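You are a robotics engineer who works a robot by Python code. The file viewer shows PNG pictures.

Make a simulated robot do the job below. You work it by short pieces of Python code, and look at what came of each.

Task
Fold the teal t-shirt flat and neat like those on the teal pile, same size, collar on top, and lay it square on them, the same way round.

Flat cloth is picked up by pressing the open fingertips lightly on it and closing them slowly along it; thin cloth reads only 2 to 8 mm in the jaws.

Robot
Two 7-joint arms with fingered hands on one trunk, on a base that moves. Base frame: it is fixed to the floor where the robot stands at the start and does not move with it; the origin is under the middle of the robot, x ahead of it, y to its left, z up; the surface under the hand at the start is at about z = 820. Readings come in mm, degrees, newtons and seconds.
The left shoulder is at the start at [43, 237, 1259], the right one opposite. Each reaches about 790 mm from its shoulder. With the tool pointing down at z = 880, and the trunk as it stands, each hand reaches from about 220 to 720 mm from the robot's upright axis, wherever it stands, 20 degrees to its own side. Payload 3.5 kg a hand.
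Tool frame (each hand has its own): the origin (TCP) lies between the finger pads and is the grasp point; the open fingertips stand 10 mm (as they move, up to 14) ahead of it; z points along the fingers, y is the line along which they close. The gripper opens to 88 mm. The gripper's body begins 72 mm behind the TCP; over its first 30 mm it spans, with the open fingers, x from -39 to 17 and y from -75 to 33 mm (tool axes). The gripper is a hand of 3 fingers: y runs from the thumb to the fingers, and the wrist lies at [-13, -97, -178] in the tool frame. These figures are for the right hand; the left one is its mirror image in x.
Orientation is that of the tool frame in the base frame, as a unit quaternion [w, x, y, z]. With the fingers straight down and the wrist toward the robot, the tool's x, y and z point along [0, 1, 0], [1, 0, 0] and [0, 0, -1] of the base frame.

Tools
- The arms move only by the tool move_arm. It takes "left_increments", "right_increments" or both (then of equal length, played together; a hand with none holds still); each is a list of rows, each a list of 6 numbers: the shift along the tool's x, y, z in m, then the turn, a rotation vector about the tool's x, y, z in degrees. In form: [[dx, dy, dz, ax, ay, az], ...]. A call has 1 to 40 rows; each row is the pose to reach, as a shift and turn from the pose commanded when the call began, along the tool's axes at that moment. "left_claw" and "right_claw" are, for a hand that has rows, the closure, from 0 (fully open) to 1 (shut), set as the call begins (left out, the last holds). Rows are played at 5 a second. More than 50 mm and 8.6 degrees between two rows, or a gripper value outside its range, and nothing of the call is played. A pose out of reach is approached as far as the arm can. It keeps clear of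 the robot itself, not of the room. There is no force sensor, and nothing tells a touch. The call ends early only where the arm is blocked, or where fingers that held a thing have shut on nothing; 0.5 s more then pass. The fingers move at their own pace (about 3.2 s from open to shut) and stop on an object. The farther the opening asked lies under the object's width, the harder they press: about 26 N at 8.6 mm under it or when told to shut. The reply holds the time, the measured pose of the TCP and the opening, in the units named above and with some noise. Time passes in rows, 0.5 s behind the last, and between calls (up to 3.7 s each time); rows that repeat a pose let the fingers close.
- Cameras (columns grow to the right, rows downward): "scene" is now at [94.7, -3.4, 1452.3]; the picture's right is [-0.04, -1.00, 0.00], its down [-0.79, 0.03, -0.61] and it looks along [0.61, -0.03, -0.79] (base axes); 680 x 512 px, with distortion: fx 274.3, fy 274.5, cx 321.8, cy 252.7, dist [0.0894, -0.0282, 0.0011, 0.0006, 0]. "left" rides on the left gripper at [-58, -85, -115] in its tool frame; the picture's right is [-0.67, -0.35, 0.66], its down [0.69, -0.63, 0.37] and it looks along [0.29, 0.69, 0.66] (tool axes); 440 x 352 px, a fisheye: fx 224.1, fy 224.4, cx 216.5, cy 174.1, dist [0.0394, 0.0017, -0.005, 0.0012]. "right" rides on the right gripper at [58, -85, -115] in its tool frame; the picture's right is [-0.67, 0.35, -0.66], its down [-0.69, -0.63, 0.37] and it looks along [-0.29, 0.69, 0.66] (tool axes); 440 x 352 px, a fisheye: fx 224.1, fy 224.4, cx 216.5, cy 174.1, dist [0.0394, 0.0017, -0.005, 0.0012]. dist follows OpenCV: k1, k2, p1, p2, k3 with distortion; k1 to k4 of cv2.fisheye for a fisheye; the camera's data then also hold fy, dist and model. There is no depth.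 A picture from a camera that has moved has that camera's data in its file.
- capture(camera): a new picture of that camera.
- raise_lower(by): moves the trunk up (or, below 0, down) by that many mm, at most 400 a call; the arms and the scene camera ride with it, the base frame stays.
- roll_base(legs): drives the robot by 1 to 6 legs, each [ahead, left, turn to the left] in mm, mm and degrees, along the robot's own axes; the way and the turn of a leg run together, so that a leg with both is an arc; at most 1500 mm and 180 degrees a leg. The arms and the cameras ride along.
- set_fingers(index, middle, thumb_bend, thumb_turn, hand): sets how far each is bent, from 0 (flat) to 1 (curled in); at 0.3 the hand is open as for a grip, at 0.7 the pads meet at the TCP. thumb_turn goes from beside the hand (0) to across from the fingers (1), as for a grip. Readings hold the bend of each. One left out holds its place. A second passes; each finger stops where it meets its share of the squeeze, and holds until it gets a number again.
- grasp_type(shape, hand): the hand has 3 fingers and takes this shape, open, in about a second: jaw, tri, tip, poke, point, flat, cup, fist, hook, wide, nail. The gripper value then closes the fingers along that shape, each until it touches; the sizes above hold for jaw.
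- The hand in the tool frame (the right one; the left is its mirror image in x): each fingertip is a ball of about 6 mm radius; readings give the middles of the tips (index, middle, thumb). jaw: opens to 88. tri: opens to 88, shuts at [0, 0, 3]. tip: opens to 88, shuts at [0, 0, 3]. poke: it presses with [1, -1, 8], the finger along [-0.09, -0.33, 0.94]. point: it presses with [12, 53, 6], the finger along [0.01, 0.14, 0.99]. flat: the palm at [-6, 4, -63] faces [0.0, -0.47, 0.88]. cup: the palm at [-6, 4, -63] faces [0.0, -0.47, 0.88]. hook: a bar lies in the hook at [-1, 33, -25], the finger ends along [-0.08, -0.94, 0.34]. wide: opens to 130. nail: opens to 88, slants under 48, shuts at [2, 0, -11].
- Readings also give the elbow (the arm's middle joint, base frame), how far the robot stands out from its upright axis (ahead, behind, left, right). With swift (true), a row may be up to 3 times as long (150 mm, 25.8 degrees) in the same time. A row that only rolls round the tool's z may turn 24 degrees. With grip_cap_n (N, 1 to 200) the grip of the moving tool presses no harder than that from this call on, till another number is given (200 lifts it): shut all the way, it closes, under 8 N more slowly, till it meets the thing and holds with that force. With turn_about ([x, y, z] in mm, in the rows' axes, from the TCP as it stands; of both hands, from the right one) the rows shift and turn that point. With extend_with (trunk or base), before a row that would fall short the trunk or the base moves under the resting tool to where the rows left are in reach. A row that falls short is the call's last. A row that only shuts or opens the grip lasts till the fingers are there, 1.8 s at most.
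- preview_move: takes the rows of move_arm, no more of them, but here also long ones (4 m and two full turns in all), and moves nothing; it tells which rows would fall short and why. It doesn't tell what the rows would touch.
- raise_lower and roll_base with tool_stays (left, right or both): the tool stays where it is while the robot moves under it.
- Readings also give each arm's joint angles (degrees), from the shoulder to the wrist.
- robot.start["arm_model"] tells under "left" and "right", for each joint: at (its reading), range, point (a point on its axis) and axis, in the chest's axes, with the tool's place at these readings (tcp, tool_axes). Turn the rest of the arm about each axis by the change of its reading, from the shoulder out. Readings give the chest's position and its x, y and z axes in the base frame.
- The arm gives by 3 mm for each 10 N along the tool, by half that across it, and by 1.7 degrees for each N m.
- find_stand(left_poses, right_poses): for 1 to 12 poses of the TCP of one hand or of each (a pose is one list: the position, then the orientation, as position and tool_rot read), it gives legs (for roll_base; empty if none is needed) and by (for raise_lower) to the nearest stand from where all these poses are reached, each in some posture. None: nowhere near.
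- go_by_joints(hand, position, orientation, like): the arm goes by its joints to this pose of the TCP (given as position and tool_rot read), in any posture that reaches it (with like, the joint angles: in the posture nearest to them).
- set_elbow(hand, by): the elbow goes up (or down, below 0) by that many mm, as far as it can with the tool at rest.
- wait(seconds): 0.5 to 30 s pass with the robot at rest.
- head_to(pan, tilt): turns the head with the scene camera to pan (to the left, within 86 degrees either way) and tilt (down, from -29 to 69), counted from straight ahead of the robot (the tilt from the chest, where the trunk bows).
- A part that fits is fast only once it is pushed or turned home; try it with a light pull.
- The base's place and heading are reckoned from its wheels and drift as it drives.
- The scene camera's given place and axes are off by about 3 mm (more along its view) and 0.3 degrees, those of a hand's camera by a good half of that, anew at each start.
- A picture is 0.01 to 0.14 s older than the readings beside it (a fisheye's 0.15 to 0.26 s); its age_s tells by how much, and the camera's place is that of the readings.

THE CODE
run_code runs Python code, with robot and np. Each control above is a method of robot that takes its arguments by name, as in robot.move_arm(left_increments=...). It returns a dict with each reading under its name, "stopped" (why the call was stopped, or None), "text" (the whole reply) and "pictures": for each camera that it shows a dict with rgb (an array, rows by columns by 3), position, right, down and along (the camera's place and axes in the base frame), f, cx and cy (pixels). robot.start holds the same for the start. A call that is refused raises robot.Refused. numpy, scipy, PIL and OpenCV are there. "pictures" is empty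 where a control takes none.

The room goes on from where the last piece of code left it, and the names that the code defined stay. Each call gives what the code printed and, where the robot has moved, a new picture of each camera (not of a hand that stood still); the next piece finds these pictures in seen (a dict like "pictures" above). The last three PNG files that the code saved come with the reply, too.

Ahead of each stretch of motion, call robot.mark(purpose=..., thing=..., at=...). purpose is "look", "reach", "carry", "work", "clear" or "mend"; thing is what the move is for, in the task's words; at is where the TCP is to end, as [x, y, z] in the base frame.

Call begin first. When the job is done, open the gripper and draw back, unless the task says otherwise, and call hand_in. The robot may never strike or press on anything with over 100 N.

Request:
begin()

```text
The code runs in /workdir/runs/start0.
time_s: 0.0
left_position: [456.4, 100.0, 1127.4]
left_tool_rot: [0.0, 0.708, 0.707, 0.0]
left_opening: 87.7
left_shape: jaw
left_bend: [0.3, 0.3, 0.3, 0.97]
left_fingertips: [[-4.4, 49.0, 2.2], [8.7, 49.4, 3.0], [0.1, -50.3, 1.8]]
left_joint angles: [65.6, 41.8, -41.5, 120.7, 98.5, -136.7, 121.8]
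left_elbow: [305.0, 368.0, 1186.0]
right_position: [431.5, -189.7, 1053.2]
right_tool_rot: [-0.001, 0.706, 0.708, -0.001]
right_opening: 87.6
right_shape: jaw
right_bend: [0.3, 0.3, 0.3, 0.97]
right_fingertips: [[4.8, 48.6, 1.5], [-8.7, 50.0, 3.5], [0.0, -49.4, 1.2]]
right_joint angles: [33.6, 35.7, -18.7, 130.2, 82.9, -140.2, 99.0]
right_elbow: [208.0, -389.0, 1053.0]
trunk travel left (down, up): [-324.0, 130.0]
robot x, y, heading: [-0.3, 0.2, -0.2]
stands out: [520.0, 230.0, 440.0, 460.0]
chest position: [-12.9, -0.3, 1249.1]
chest axes: [[0.9988, 0.0, -0.049], [0.0, 1.0, 0.0002], [0.049, -0.0002, 0.9988]]
head pan, tilt: [-2.3, 49.4]
at 0 s; pictures: scene, right, left
```

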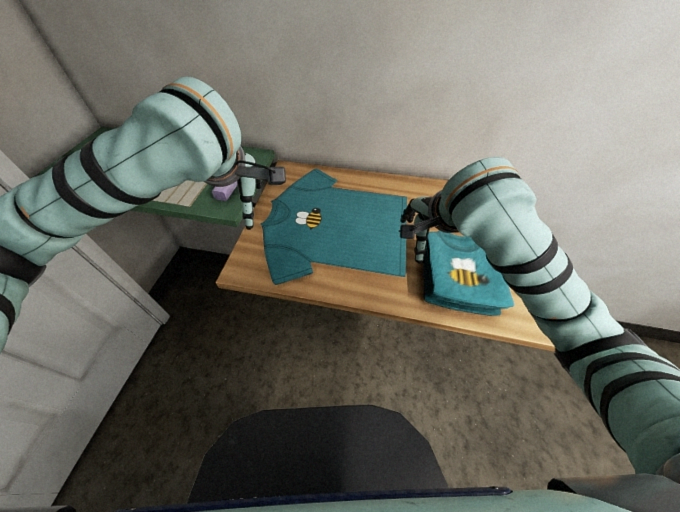

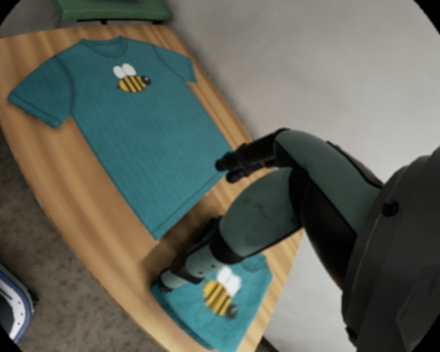

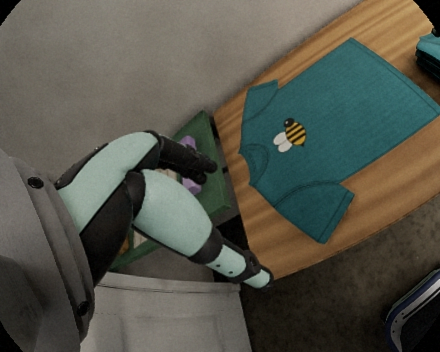

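```python
import cv2, json
from PIL import Image
S=robot.start
print(S.keys())
for k,v in S['pictures'].items():
    print(k,{a:b for a,b in v.items() if a!='rgb'})
print(S['arm_model'])
def save(im,name,box=None,s=3):
    if box: im=im[box[1]:box[3],box[0]:box[2]]
    im=cv2.resize(im,None,fx=s,fy=s,interpolation=cv2.INTER_CUBIC)
    Image.fromarray(im).save(name)
P=S['pictures']
save(P['scene']['rgb'],'a.png',(200,140,580,360),4)
save(P['right']['rgb'],'b.png',None,3)
save(P['left']['rgb'],'c.png',None,3)
```

```text
dict_keys(['stopped', 'text', 'time_s', 'left_position', 'left_tool_rot', 'left_opening', 'left_shape', 'left_bend', 'left_fingertips', 'left_joint angles', 'left_elbow', 'right_position', 'right_tool_rot', 'right_opening', 'right_shape', 'right_bend', 'right_fingertips', 'right_joint angles', 'right_elbow', 'trunk travel left (down, up)', 'robot x, y, heading', 'stands out', 'chest position', 'chest axes', 'head pan, tilt', 'pictures', 'arm_model'])
scene {'position': array([  94.7,   -3.4, 1452.3]), 'right': array([-0.0397, -0.9992,  0.0017]), 'down': array([-0.7895,  0.0303, -0.613 ]), 'along': array([ 0.6125, -0.0257, -0.79  ]), 'f': 274.3, 'cx': 321.8, 'cy': 252.7, 'fy': 274.5, 'dist': array([ 0.0894, -0.0282,  0.0011,  0.0006,  0.    ]), 'model': 'radial', 'age_s': 0.03}
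right {'position': array([ 345.7, -132.3, 1168.3]), 'right': array([ 0.3502, -0.6693,  0.6553]), 'down': array([-0.6306, -0.6858, -0.3635]), 'along': array([ 0.6926, -0.2859, -0.6622]), 'f': 224.1, 'cx': 216.5, 'cy': 174.1, 'fy': 224.4, 'dist': array([ 0.0394,  0.0017, -0.005 ,  0.0012]), 'model': 'fisheye', 'age_s': 0.191}
left {'position': array([ 371.1,   41.9, 1242.7]), 'right': array([-0.3502, -0.6693, -0.6554]), 'down': array([-0.6278,  0.6869, -0.366 ]), 'along': array([ 0.6952,  0.2833, -0.6607]), 'f': 224.1, 'cx': 216.5, 'cy': 174.1, 'fy': 224.4, 'dist': array([ 0.0394,  0.0017, -0.005 ,  0.0012]), 'model': 'fisheye', 'age_s': 0.187}
{'left': {'at': [65.61, 41.76, -41.54, 120.75, 98.52, -136.68, 121.78], 'range': [[-66.0, 170.0], [-23.0, 147.0], [-147.0, 147.0], [2.0, 144.0], [-164.0, 164.0], [-164.0, 164.0], [-172.0, 172.0]], 'point': [[36.9, 173.3, 1.1], [55.0, 237.2, 12.3], [129.9, 283.1, -8.9], [320.8, 368.8, -47.6], [354.8, 288.2, -8.3], [365.9, 113.4, 76.0], [401.2, 113.3, 33.9]], 'axis': [[0.0007, -0.9554, -0.2953], [0.4108, -0.269, 0.8712], [-0.8289, -0.5082, 0.234], [0.0118, -0.434, -0.9008], [-0.057, 0.8991, -0.434], [-0.8849, 0.457, -0.0895], [-0.6423, 0.0007, 0.7664]], 'slides': [False, False, False, False, False, False, False], 'tcp': [471.8, 100.6, -96.6], 'tool_axes': [[0.0011, 1.0, -0.0001], [0.9987, -0.0011, 0.0517], [0.0517, -0.0001, -0.9987]]}, 'right': {'at': [33.57, 35.75, -18.72, 130.25, 82.85, -140.15, 98.96], 'range': [[-66.0, 170.0], [-23.0, 147.0], [-147.0, 147.0], [2.0, 144.0], [-164.0, 164.0], [-164.0, 164.0], [-172.0, 172.0]], 'point': [[36.9, -172.7, 1.1], [47.9, -239.1, 4.3], [95.4, -287.7, -55.2], [230.6, -388.9, -184.6], [285.9, -331.8, -130.9], [345.2, -201.9, 1.0], [380.4, -201.9, -41.2]], 'axis': [[-0.0007, -0.9553, 0.2957], [-0.8319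, -0.1635, -0.5303], [0.5258, -0.5376, -0.6591], [0.0991, -0.7309, 0.6752], [0.3051, 0.6682, 0.6785], [0.9771, 0.1362, 0.1636], [0.6405, 0.0002, -0.768]], 'slides': [False, False, False, False, False, False, False], 'tcp': [450.7, -189.2, -171.8], 'tool_axes': [[-0.0013, 1.0, -0.0007], [0.9988, 0.0013, 0.0494], [0.0494, -0.0007, -0.9988]]}}
at 0 s; pictures: a.png, b.png, c.png
```

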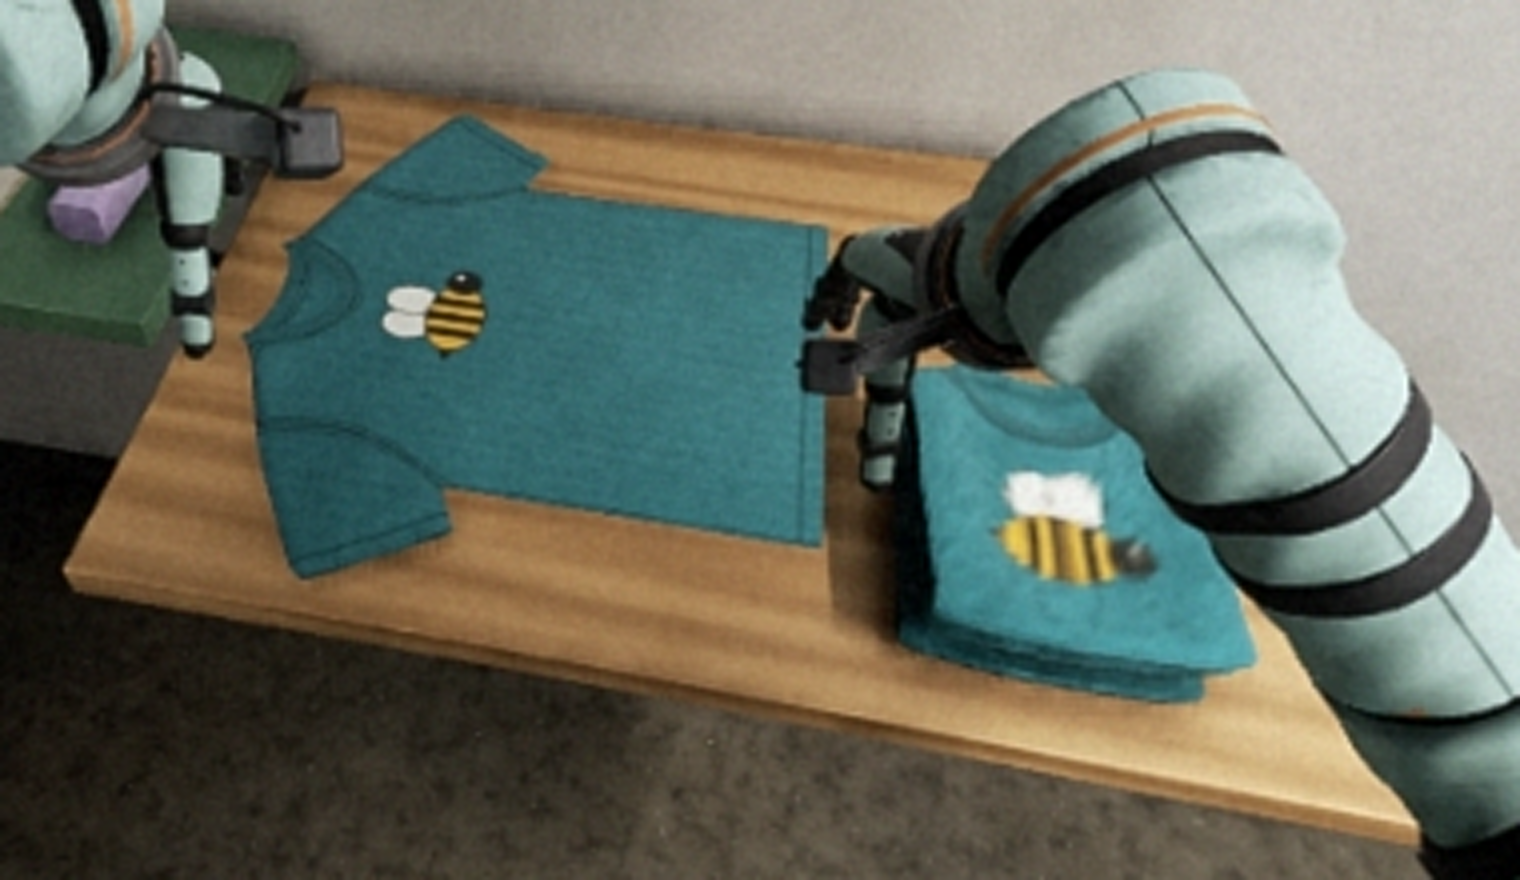

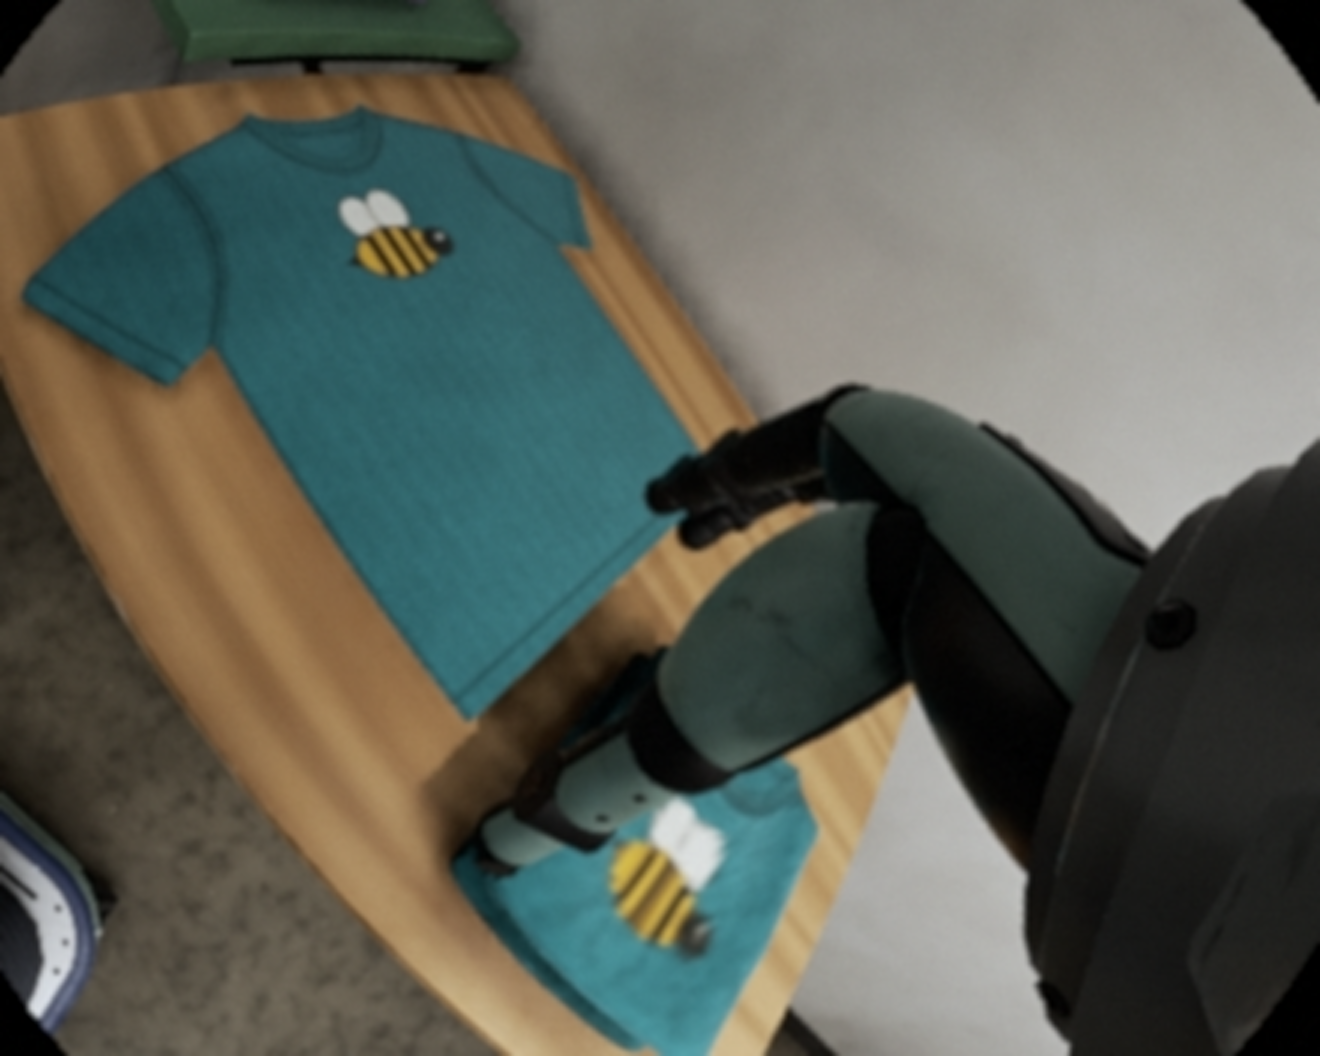

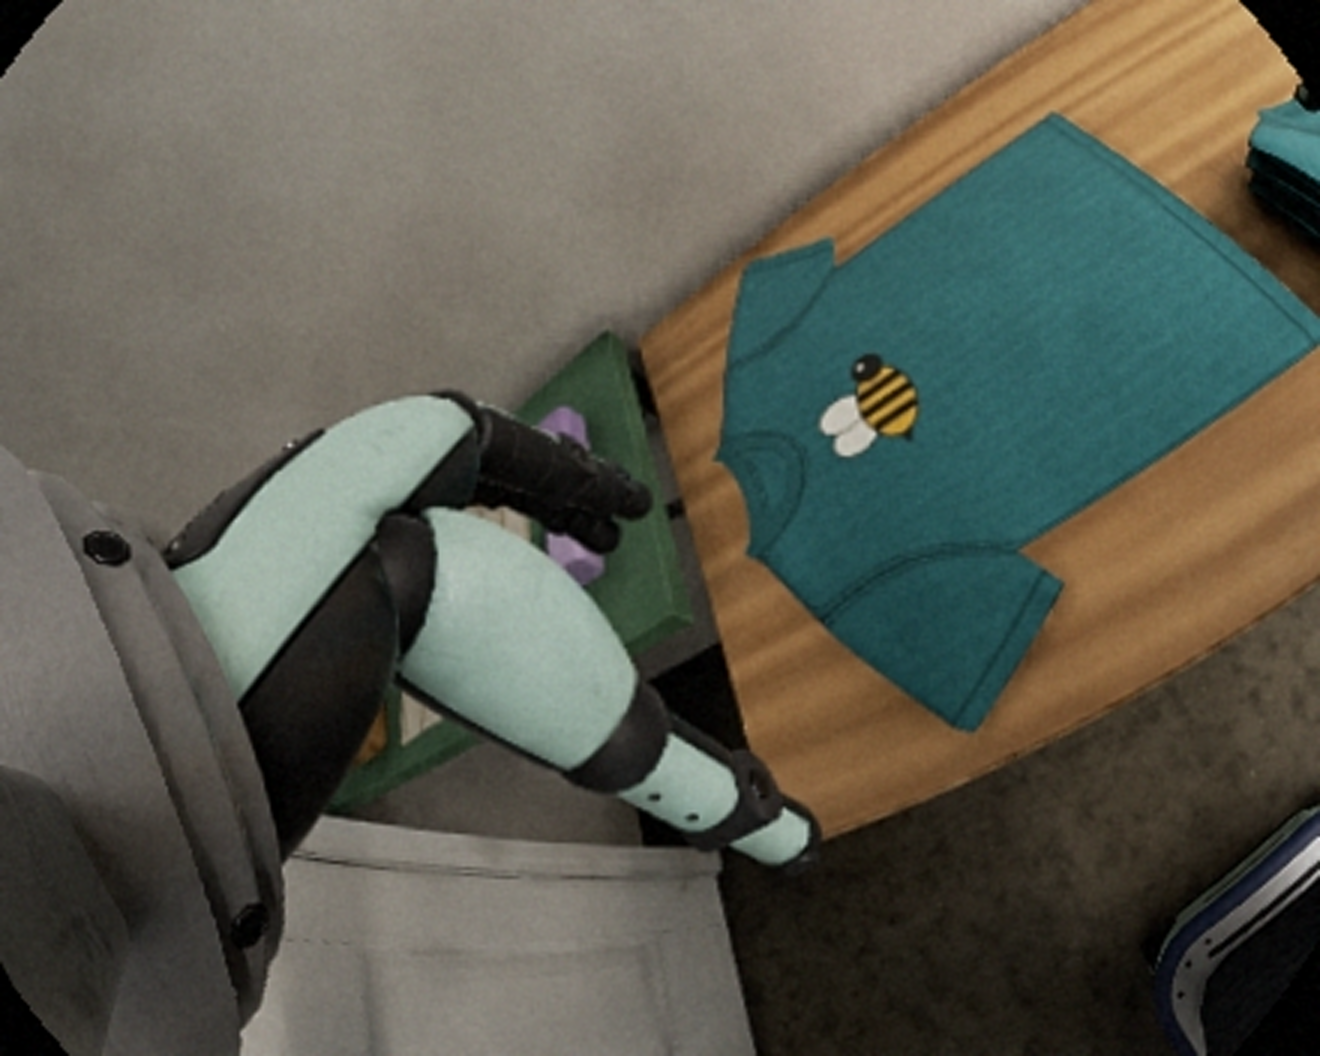

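```python
def Kof(c): return np.array([[c['f'],0,c['cx']],[0,c['fy'],c['cy']],[0,0,1.]])
def Rof(c): return np.array([c['right'],c['down'],c['along']])
def ray(c,uv):
    p=np.array(uv,float).reshape(1,1,2)
    if c['model']=='fisheye': n=cv2.fisheye.undistortPoints(p,Kof(c),np.array(c['dist'],float))
    else: n=cv2.undistortPointsIter(p,Kof(c),np.array(c['dist'],float),None,None,(3,100,1e-9))
    d=Rof(c).T@np.array([n[0,0,0],n[0,0,1],1.]); return d/np.linalg.norm(d)
def onz(c,uv,z):
    d=ray(c,uv); p=np.array(c['position']); return p+d*(z-p[2])/d[2]
def proj(c,X):
    X=np.array(X,float).reshape(-1,3); Y=(X-c['position'])@Rof(c).T
    if c['model']=='fisheye':
        r=np.hypot(Y[:,0],Y[:,1]); th=np.arctan2(r,Y[:,2]); k=c['dist']
        td=th*(1+k[0]*th**2+k[1]*th**4+k[2]*th**6+k[3]*th**8)
        return np.stack([c['cx']+c['f']*td*Y[:,0]/r,c['cy']+c['fy']*td*Y[:,1]/r],1)
    x=Y[:,0]/Y[:,2];y=Y[:,1]/Y[:,2];r2=x*x+y*y;k=c['dist']
    f=1+k[0]*r2+k[1]*r2**2+k[4]*r2**3
    xd=x*f+2*k[2]*x*y+k[3]*(r2+2*x*x); yd=y*f+k[2]*(r2+2*y*y)+2*k[3]*x*y
    o=np.stack([c['cx']+c['f']*xd,c['cy']+c['fy']*yd],1); o[(r2>3.2)|(Y[:,2]<=0)]=-100
    return o
def tri(obs):
    A=np.zeros((3,3));b=np.zeros(3);L=[]
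    for c,uv in obs:
        d=ray(c,uv);M=np.eye(3)-np.outer(d,d);A+=M;b+=M@c['position'];L.append((M,c['position']))
    X=np.linalg.solve(A,b); return X,[round(float(np.linalg.norm(M@(X-p))),1) for M,p in L]
def ortho(c,z,xr=(330,980),yr=(-620,360),s=1.5,name=None,grid=50):
    xs=np.arange(xr[1],xr[0],-1/s); ys=np.arange(yr[1],yr[0],-1/s)
    YY,XX=np.meshgrid(ys,xs)
    uv=proj(c,np.stack([XX.ravel(),YY.ravel(),np.full(XX.size,z)],1)).astype(np.float32)
    im=cv2.remap(c['rgb'],uv[:,0].reshape(XX.shape),uv[:,1].reshape(XX.shape),cv2.INTER_CUBIC)
    if grid:
        ov=im.copy()
        for x in range(int(np.ceil(xr[0]/grid)*grid),int(xr[1]),grid):
            r=int((xr[1]-x)*s); cv2.line(ov,(0,r),(im.shape[1],r),(255,255,255),1); cv2.putText(im,str(x),(2,r-2),0,0.45,(255,255,0),1); cv2.putText(ov,str(x),(2,r-2),0,0.45,(255,255,0),1)
        for y in range(int(np.ceil(yr[0]/grid)*grid),int(yr[1]),grid):
            q=int((yr[1]-y)*s); cv2.line(ov,(q,0),(q,im.shape[0]),(255,255,255),1); cv2.putText(im,str(y),(q+2,12),0,0.45,(255,255,0),1); cv2.putText(ov,str(y),(q+2,12),0,0.45,(255,255,0),1)
        im=cv2.addWeighted(im,0.75,ov,0.25,0)
    if name: Image.fromarray(im).save(name)
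    return im
def sc(u,v): return (200+(u+.5)/4-.5,140+(v+.5)/4-.5)
def h3(u,v): return ((u+.5)/3-.5,(v+.5)/3-.5)
pts={'hem_near':[sc(822,546),h3(469,720),None],'hem_far':[sc(828,228),None,h3(1052,113)],
'pit_near':[sc(444,489),h3(214,346),h3(1022,549)],'sl_near_lo':[sc(452,531),h3(170,386),h3(1064,583)],'sl_near_hi':[sc(301,579),h3(22,297),h3(974,732)],
'neck_near':[sc(245,335),h3(248,115),h3(749,553)],'neck_far':[sc(287,244),h3(361,106),h3(716,458)],
'sl_far_hi':[sc(466,114),h3(574,175),h3(746,264)],'sl_far_lo':[sc(549,160),h3(592,247),h3(832,238)],'pit_far':[sc(529,187),h3(561,245),h3(835,266)],
'tab_nl':[sc(65,570),None,None],'tab_fl':[sc(312,86),h3(510,77),h3(641,343)],
'pile_bee_head':[sc(1135,556),h3(695,935),None],'pile_nl':[sc(935,612),h3(455,868),None],'pile_fl':[sc(915,369),None,h3(1259,112)]}
for k,v in pts.items():
    o=[(P[n],uv) for n,uv in zip(['scene','right','left'],v) if uv]
    print(k, (np.round(tri(o)[0],1),tri(o)[1]) if len(o)>1 else '', [np.round(onz(c,uv,822)[:2]) for c,uv in o])
ortho(P['scene'],822,name='a.png');ortho(P['right'],822,name='b.png');ortho(P['left'],822,name='c.png');
```

```text
hem_near (array([ 480.7, -236.7,  844.3]), [0.8, 0.8]) [array([ 495., -246.]), array([ 490., -243.])]
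hem_far (array([ 799.7, -316.3,  834.1]), [0.6, 0.6]) [array([ 814., -323.]), array([ 812., -326.])]
pit_near (array([544.5,   7.2, 832.7]), [1.7, 0.2, 1.6]) [array([552.,   9.]), array([551.,  12.]), array([550.,   5.])]
sl_near_lo (array([508.5,   2.8, 832.7]), [1.2, 1.1, 1.3]) [array([516.,   4.]), array([512.,   7.]), array([513.,   1.])]
sl_near_hi (array([477.1, 102.4, 829. ]), [1.4, 0.7, 1.5]) [array([482., 105.]), array([479., 107.]), array([480., 102.])]
neck_near (array([696.8, 158.6, 831.8]), [2.2, 1.9, 2.8]) [array([708., 163.]), array([704., 167.]), array([706., 159.])]
neck_far (array([802.6, 134.3, 830.1]), [1.9, 1.4, 2.3]) [array([813., 138.]), array([811., 140.]), array([812., 134.])]
sl_far_hi (array([963.6, -19.4, 839. ]), [1.6, 1.5, 1.7]) [array([989., -18.]), array([992., -14.]), array([990., -24.])]
sl_far_lo (array([889.4, -90.2, 840.9]), [2.4, 1.4, 1.4]) [array([918., -92.]), array([918., -88.]), array([912., -97.])]
pit_far (array([866.8, -70.9, 831.9]), [0.9, 0.9, 0.6]) [array([880., -72.]), array([880., -69.]), array([879., -74.])]
tab_nl  [array([496., 261.])]
tab_fl (array([1025.6,  123.4,  830.8]), [4.0, 2.3, 3.1]) [array([1038.,  129.]), array([1048.,  130.]), array([1037.,  122.])]
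pile_bee_head (array([ 440.9, -401.6,  883.6]), [2.3, 2.3]) [array([ 481., -447.]), array([ 460., -456.])]
pile_nl (array([ 399.5, -258. ,  898.8]), [10.3, 10.3]) [array([ 442., -306.]), array([ 416., -280.])]
pile_fl (array([ 572.4, -301.9,  919.4]), [5.5, 5.5]) [array([ 651., -352.]), array([ 641., -413.])]
at 0 s; pictures: a.png, b.png, c.png
```

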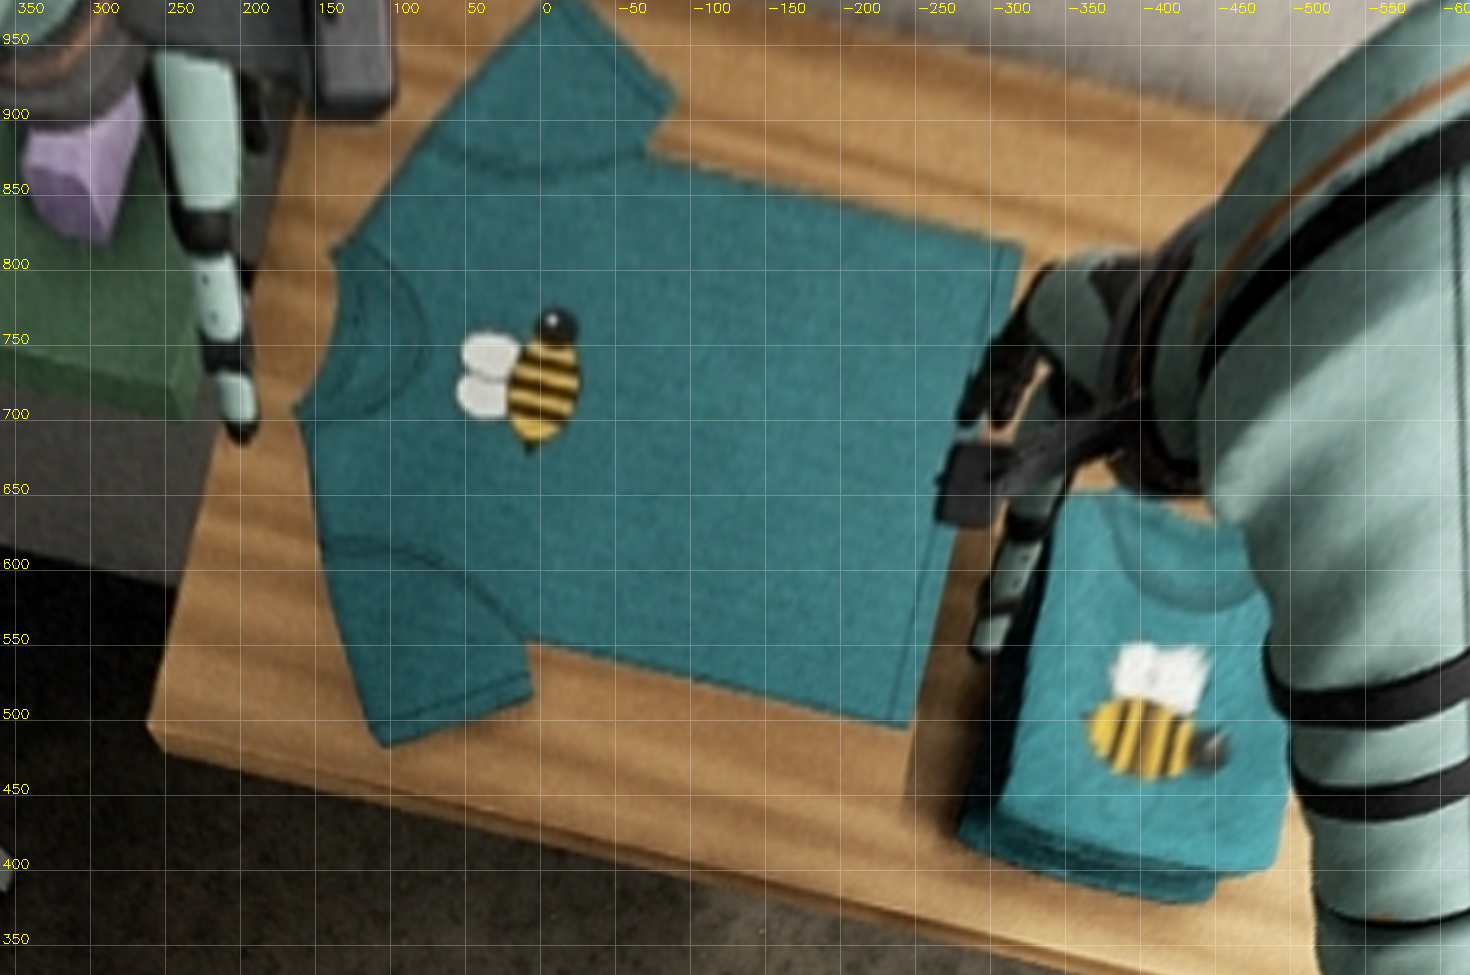

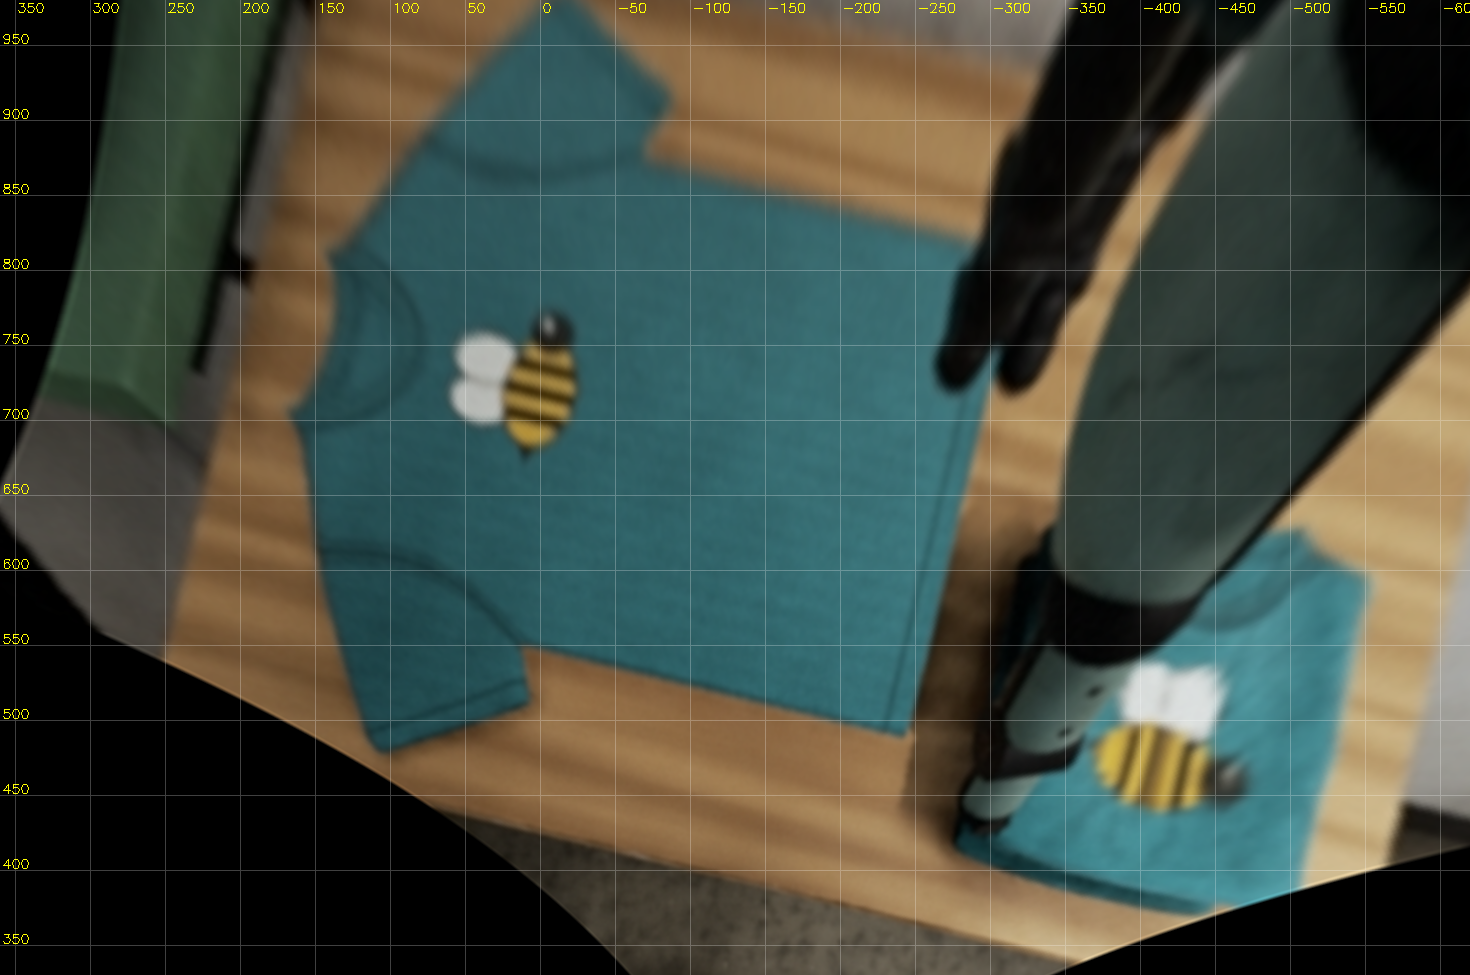

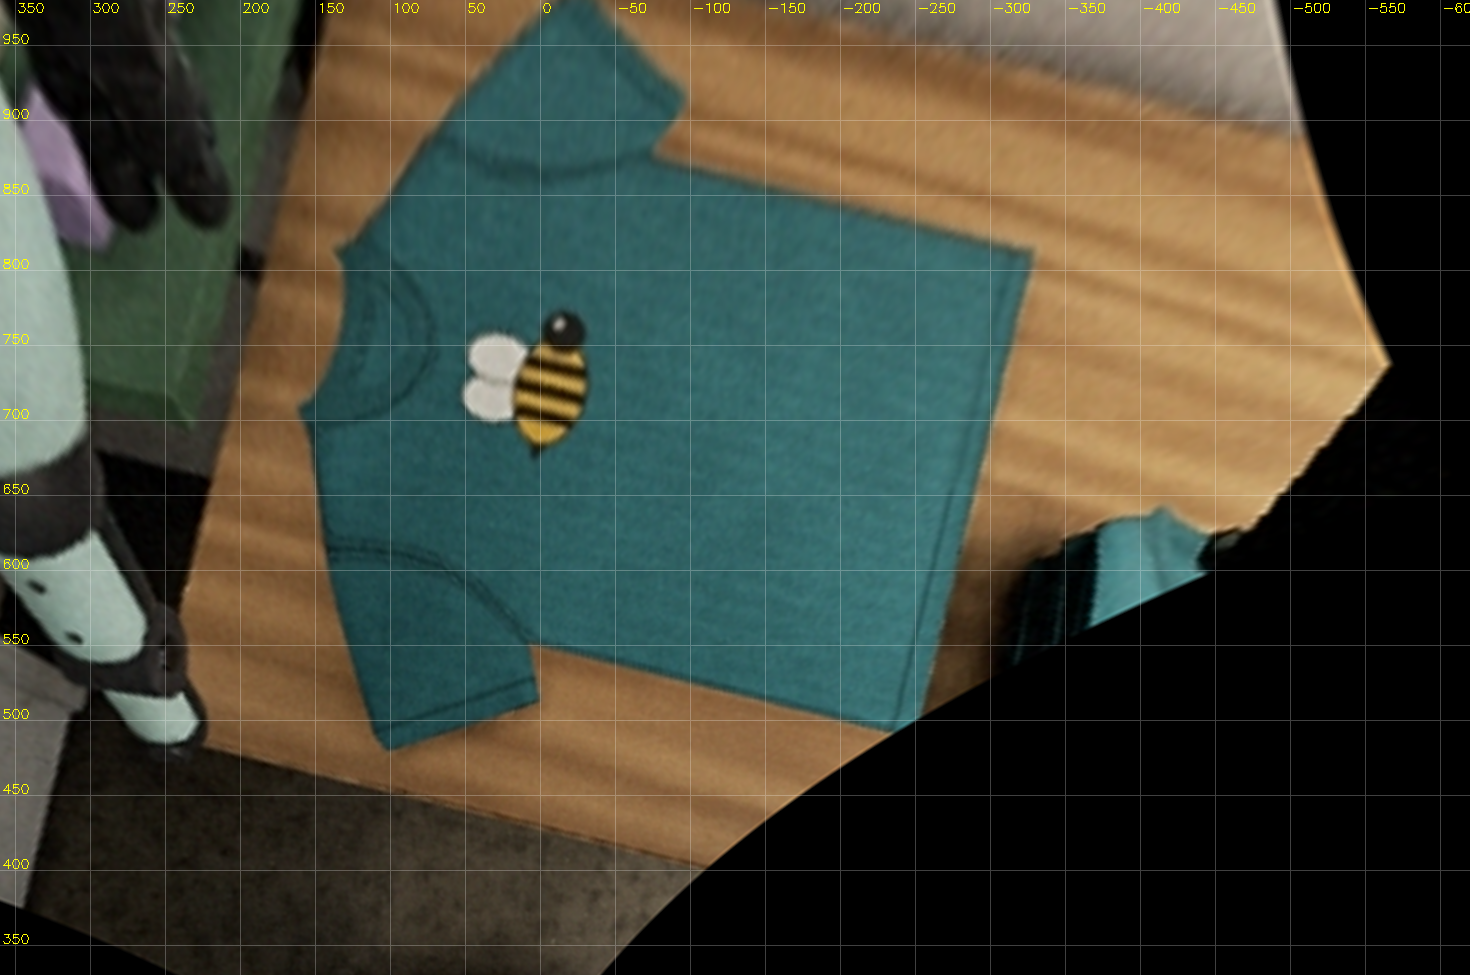

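```python
TH=np.radians(-13.5); T0=np.array([492.,258.])
def setT(th,t0):
    global TH,T0,EV,EU
    TH=th;T0=np.array(t0,float);EV=np.array([np.cos(TH),np.sin(TH)]);EU=np.array([-np.sin(TH),np.cos(TH)])
setT(TH,T0)
def W(a,b,z): return np.array([*(T0+a*EV+b*EU),z])
def AB(X): X=np.array(X,float); return np.array([(X[:2]-T0)@EV,(X[:2]-T0)@EU,*X[2:]])
def ort(c,z,ar=(-30,580),br=(-860,30),s=1.7,name=None,grid=50,gain=1.0):
    xs=np.arange(ar[1],ar[0],-1/s); ys=np.arange(br[1],br[0],-1/s)
    B,A=np.meshgrid(ys,xs)
    XY=T0+A.ravel()[:,None]*EV+B.ravel()[:,None]*EU
    uv=proj(c,np.c_[XY,np.full(A.size,z)]).astype(np.float32)
    im=cv2.remap(c['rgb'],uv[:,0].reshape(A.shape),uv[:,1].reshape(A.shape),cv2.INTER_CUBIC)
    im=np.clip(im.astype(float)*gain,0,255).astype(np.uint8)
    if grid:
        ov=im.copy()
        for x in range(int(np.ceil(ar[0]/grid)*grid),int(ar[1]),grid):
            r=int(round((ar[1]-x)*s)); cv2.line(ov,(0,r),(im.shape[1],r),(255,255,255),1)
            for o in (im,ov): cv2.putText(o,str(x),(2,r-2),0,0.45,(255,255,0),1)
        for y in range(int(np.ceil(br[0]/grid)*grid),int(br[1]),grid):
            q=int(round((br[1]-y)*s)); cv2.line(ov,(q,0),(q,im.shape[0]),(255,255,255),1)
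            for o in (im,ov): cv2.putText(o,str(y),(q+2,12),0,0.45,(255,255,0),1)
        im=cv2.addWeighted(im,0.75,ov,0.25,0)
    if name: Image.fromarray(im).save(name)
    return im
caps=[robot.capture(camera='scene')['pictures']['scene'] for i in range(4)]
c=dict(caps[0]); c['rgb']=np.mean([k['rgb'] for k in caps],0).astype(np.uint8); SC0=c
ort(c,829,name='a.png')
Image.fromarray(np.hstack([ort(c,885,(-20,300),(-780,-480),2.5),ort(P['right'],885,(-20,300),(-780,-480),2.5)])).save('b.png')
save(np.clip(c['rgb']*1.8,0,255).astype(np.uint8),'c.png',None,2)
```

```text
at 0 s; pictures: a.png, b.png, c.png
```

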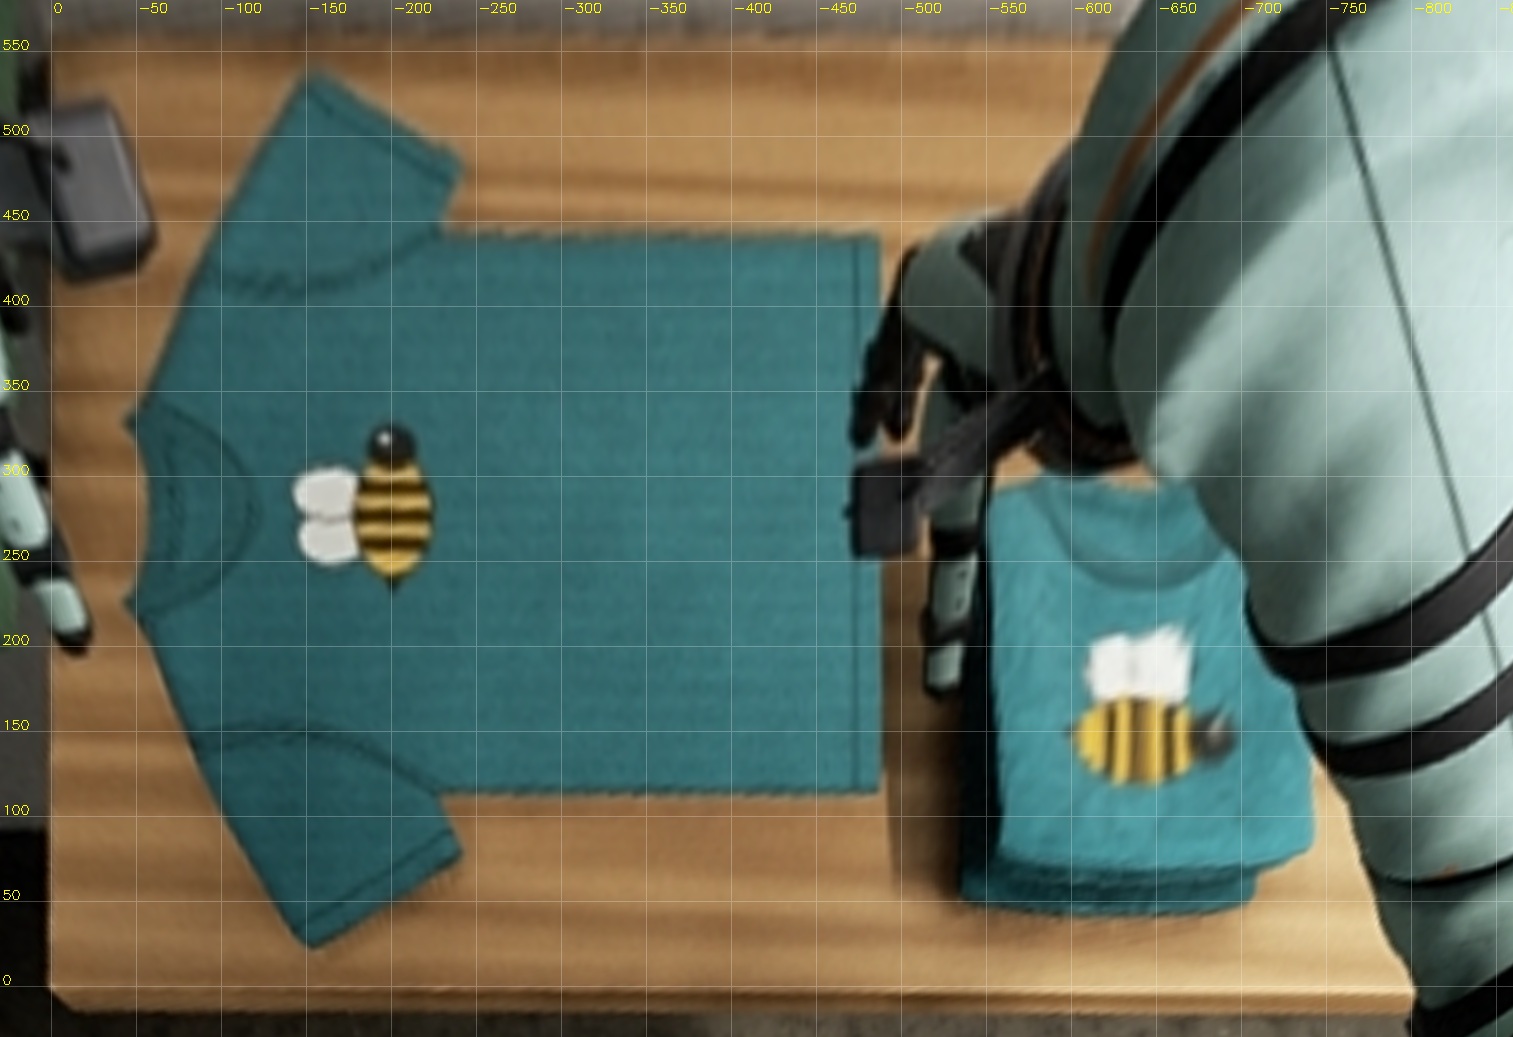

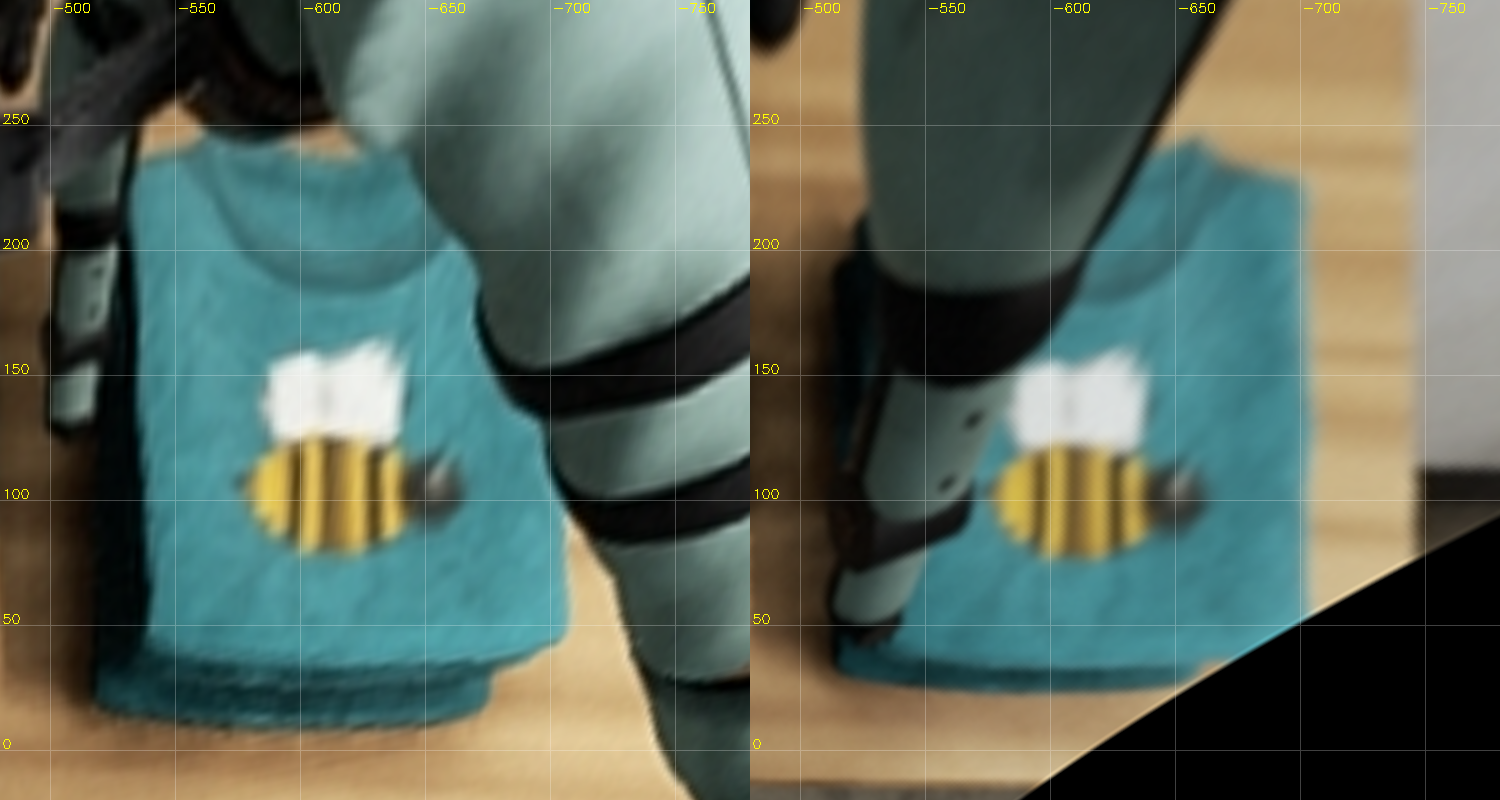

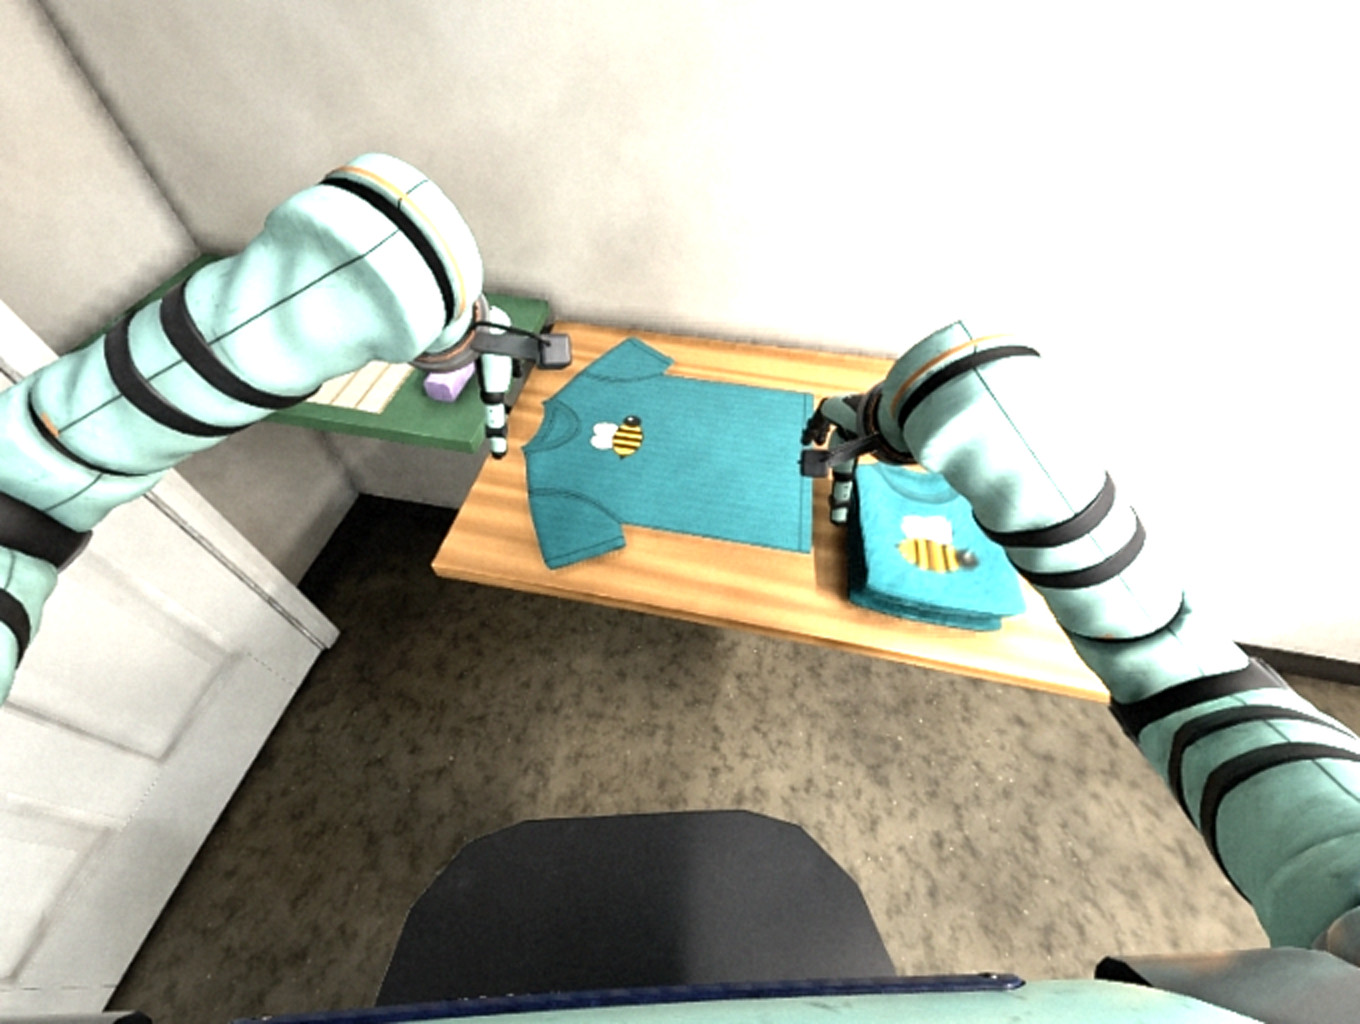

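```python
from scipy.spatial.transform import Rotation as Rot, Slerp
from scipy.optimize import least_squares
AM=S['arm_model']
def fk(h,q):
    m=AM[h]; R=np.eye(3); t=np.zeros(3); pts=[]
    for i in range(7):
        p=np.array(m['point'][i]); ax=np.array(m['axis'][i]); ax/=np.linalg.norm(ax)
        pts.append(R@p+t)
        Ri=Rot.from_rotvec(ax*np.radians(q[i]-m['at'][i])).as_matrix()
        t=R@(p-Ri@p)+t; R=R@Ri
    return R@np.array(m['tcp'])+t, R@np.array(m['tool_axes']).T, pts
def ik(h,p,R,q0=None,w=0.02):
    m=AM[h]; lo,hi=np.array(m['range']).T
    q0=np.clip(np.array(m['at'] if q0 is None else q0,float),lo+3.1,hi-3.1)
    def f(q):
        a,B,_=fk(h,q); return np.r_[a-p,np.degrees(Rot.from_matrix(B@R.T).as_rotvec())*3,w*(q-q0)]
    r=least_squares(f,q0,bounds=(lo+3,hi-3),max_nfev=60)
    return r.x,np.linalg.norm(r.fun[:6])
R0=np.array([[0,1,0],[1,0,0],[0,0,-1.]]).T
def Rt(yaw=0,tilt=0,roll=0,th=None):
    th=np.degrees(TH) if th is None else th
    return Rot.from_euler('z',yaw+th,degrees=True).as_matrix()@Rot.from_euler('x',roll,degrees=True).as_matrix()@Rot.from_euler('y',-tilt,degrees=True).as_matrix()@R0
def quat(R): q=Rot.from_matrix(R).as_quat(); return [q[3],q[0],q[1],q[2]]
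def Rq(q): return Rot.from_quat([q[1],q[2],q[3],q[0]]).as_matrix()
CA=np.array(S['chest axes']).T
def test(h,stand,dz,poses):
    a0,b0,hd=stand; Rb=Rot.from_euler('z',np.degrees(TH)+hd,degrees=True).as_matrix()
    cp=W(a0,b0,0)+Rb@np.array([-13,0,1249+dz]); Rc=Rb@CA; q=None
    for (a,b,z,yaw,tilt) in poses:
        q,e=ik(h,Rc.T@(W(a,b,z)-cp),Rc.T@Rt(yaw,tilt),q)
        el=AB(Rc@fk(h,q)[2][3]+cp)
        print(h,(a,b,z,yaw,tilt),'err %.1f'%e,np.round(q),'elbow',np.round(el))
print('door tip',AB(onz(SC0,(168,322),0)),'base front',onz(SC0,(320,405),300),onz(SC0,(320,405),400), 'robot',AB([0,0]))
for dz in (0,-100):
  print(dz)
  for h,b in (('left',-92),('right',-468)):
    test(h,(-270,-280,0),dz,[(362,b,835,0,0),(400,b,1000,0,15),(440,b,1190,0,35),(300,b,1130,0,35),(130,b,950,0,40),(100,b,850,0,45),(440,b,835,0,0)])
```

```text
door tip [146.0453413 602.1930322   0.       ] base front [285.40255547  -6.21349567 300.        ] [268.85282402  -5.9693322  400.        ] robot [-418.17709696 -365.72655848]
0
left (362, -92, 835, 0, 0) err 0.0 [ 57.  30. -63.  53.  52. -50.  61.] elbow [  23.   41. 1111.]
left (400, -92, 1000, 0, 15) err 0.0 [ 62.  41. -56.  75.  47. -62.  72.] elbow [  27.   88. 1161.]
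left (440, -92, 1190, 0, 35) err 0.0 [ 72.  46. -49.  80.  40. -63.  74.] elbow [  39.   96. 1220.]
left (300, -92, 1130, 0, 35) err 0.0 [ 52.  56. -44. 118.  35. -84.  93.] elbow [ -26.  163. 1164.]
left (130, -92, 950, 0, 40) err 0.0 [ 20.  56. -64. 132. -15. -88. 117.] elbow [-149.  189. 1072.]
left (100, -92, 850, 0, 45) err 0.0 [ 15.  49. -75. 113. -38. -87. 135.] elbow [-174.  165. 1036.]
left (440, -92, 835, 0, 0) err 26.9 [ 67.  12. -62.  11.  66. -31.  29.] elbow [  47.  -61. 1133.]
right (362, -468, 835, 0, 0) err 0.0 [ 50.  24. -41.  52.  43. -57.  51.] elbow [   5. -585. 1077.]
right (400, -468, 1000, 0, 15) err 0.0 [ 53.  32. -34.  74.  40. -69.  59.] elbow [  13. -621. 1108.]
right (440, -468, 1190, 0, 35) err 0.0 [ 63.  35. -29.  79.  34. -68.  60.] elbow [  39. -626. 1166.]
right (300, -468, 1130, 0, 35) err 0.0 [ 39.  39. -24. 117.  32. -88.  73.] elbow [ -40. -674. 1078.]
right (130, -468, 950, 0, 40) err 0.0 [  4.  46. -46. 131. -21. -73.  97.] elbow [-217. -720. 1023.]
right (100, -468, 850, 0, 45) err 0.0 [  0.  43. -57. 112. -51. -69. 122.] elbow [-240. -706. 1010.]
right (440, -468, 835, 0, 0) err 26.9 [ 66.  12. -50.  11.  56. -32.  27.] elbow [  47. -499. 1133.]
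-100
left (362, -92, 835, 0, 0) err 0.0 [ 59.  37. -53.  69.  59. -70.  65.] elbow [  24.   74. 1037.]
left (400, -92, 1000, 0, 15) err 0.0 [ 67.  43. -47.  79.  58. -76.  69.] elbow [  36.   92. 1095.]
left (440, -92, 1190, 0, 35) err 0.0 [ 81.  45. -43.  76.  51. -71.  66.] elbow [  50.   80. 1164.]
left (300, -92, 1130, 0, 35) err 0.0 [ 63.  58. -39. 118.  53. -93.  91.] elbow [  -6.  159. 1118.]
left (130, -92, 950, 0, 40) err 17.2 [-14. -20.  -8. 141.  10. -55.  -3.] elbow [-295. -146.  869.]
left (100, -92, 850, 0, 45) err 0.0 [-30.  -9. -12. 131.   9. -22.  -8.] elbow [-380.  -97.  881.]
left (440, -92, 835, 0, 0) err 0.3 [ 72.  10.   5.  16.  20. -55.  22.] elbow [  62.  -59. 1072.]
right (362, -468, 835, 0, 0) err 0.0 [ 51.  28. -33.  69.  50. -78.  56.] elbow [   9. -609.  993.]
right (400, -468, 1000, 0, 15) err 0.0 [ 59.  33. -28.  79.  50. -85.  59.] elbow [  32. -621. 1043.]
right (440, -468, 1190, 0, 35) err 0.0 [ 74.  35. -25.  75.  44. -78.  56.] elbow [  58. -611. 1121.]
right (300, -468, 1130, 0, 35) err 0.0 [  52.   40.  -19.  117.   48. -103.   75.] elbow [   4. -665. 1032.]
right (130, -468, 950, 0, 40) err 17.3 [-14. -20.  -8. 141.  11. -55.  -3.] elbow [-294. -413.  869.]
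right (100, -468, 850, 0, 45) err 0.0 [-30.  -8. -12. 131.   9. -23.  -8.] elbow [-380. -463.  881.]
right (440, -468, 835, 0, 0) err 0.3 [ 72.  10.   5.  16.  20. -55.  21.] elbow [  62. -500. 1072.]
at 0 s; pictures: none, as the robot has not moved
```

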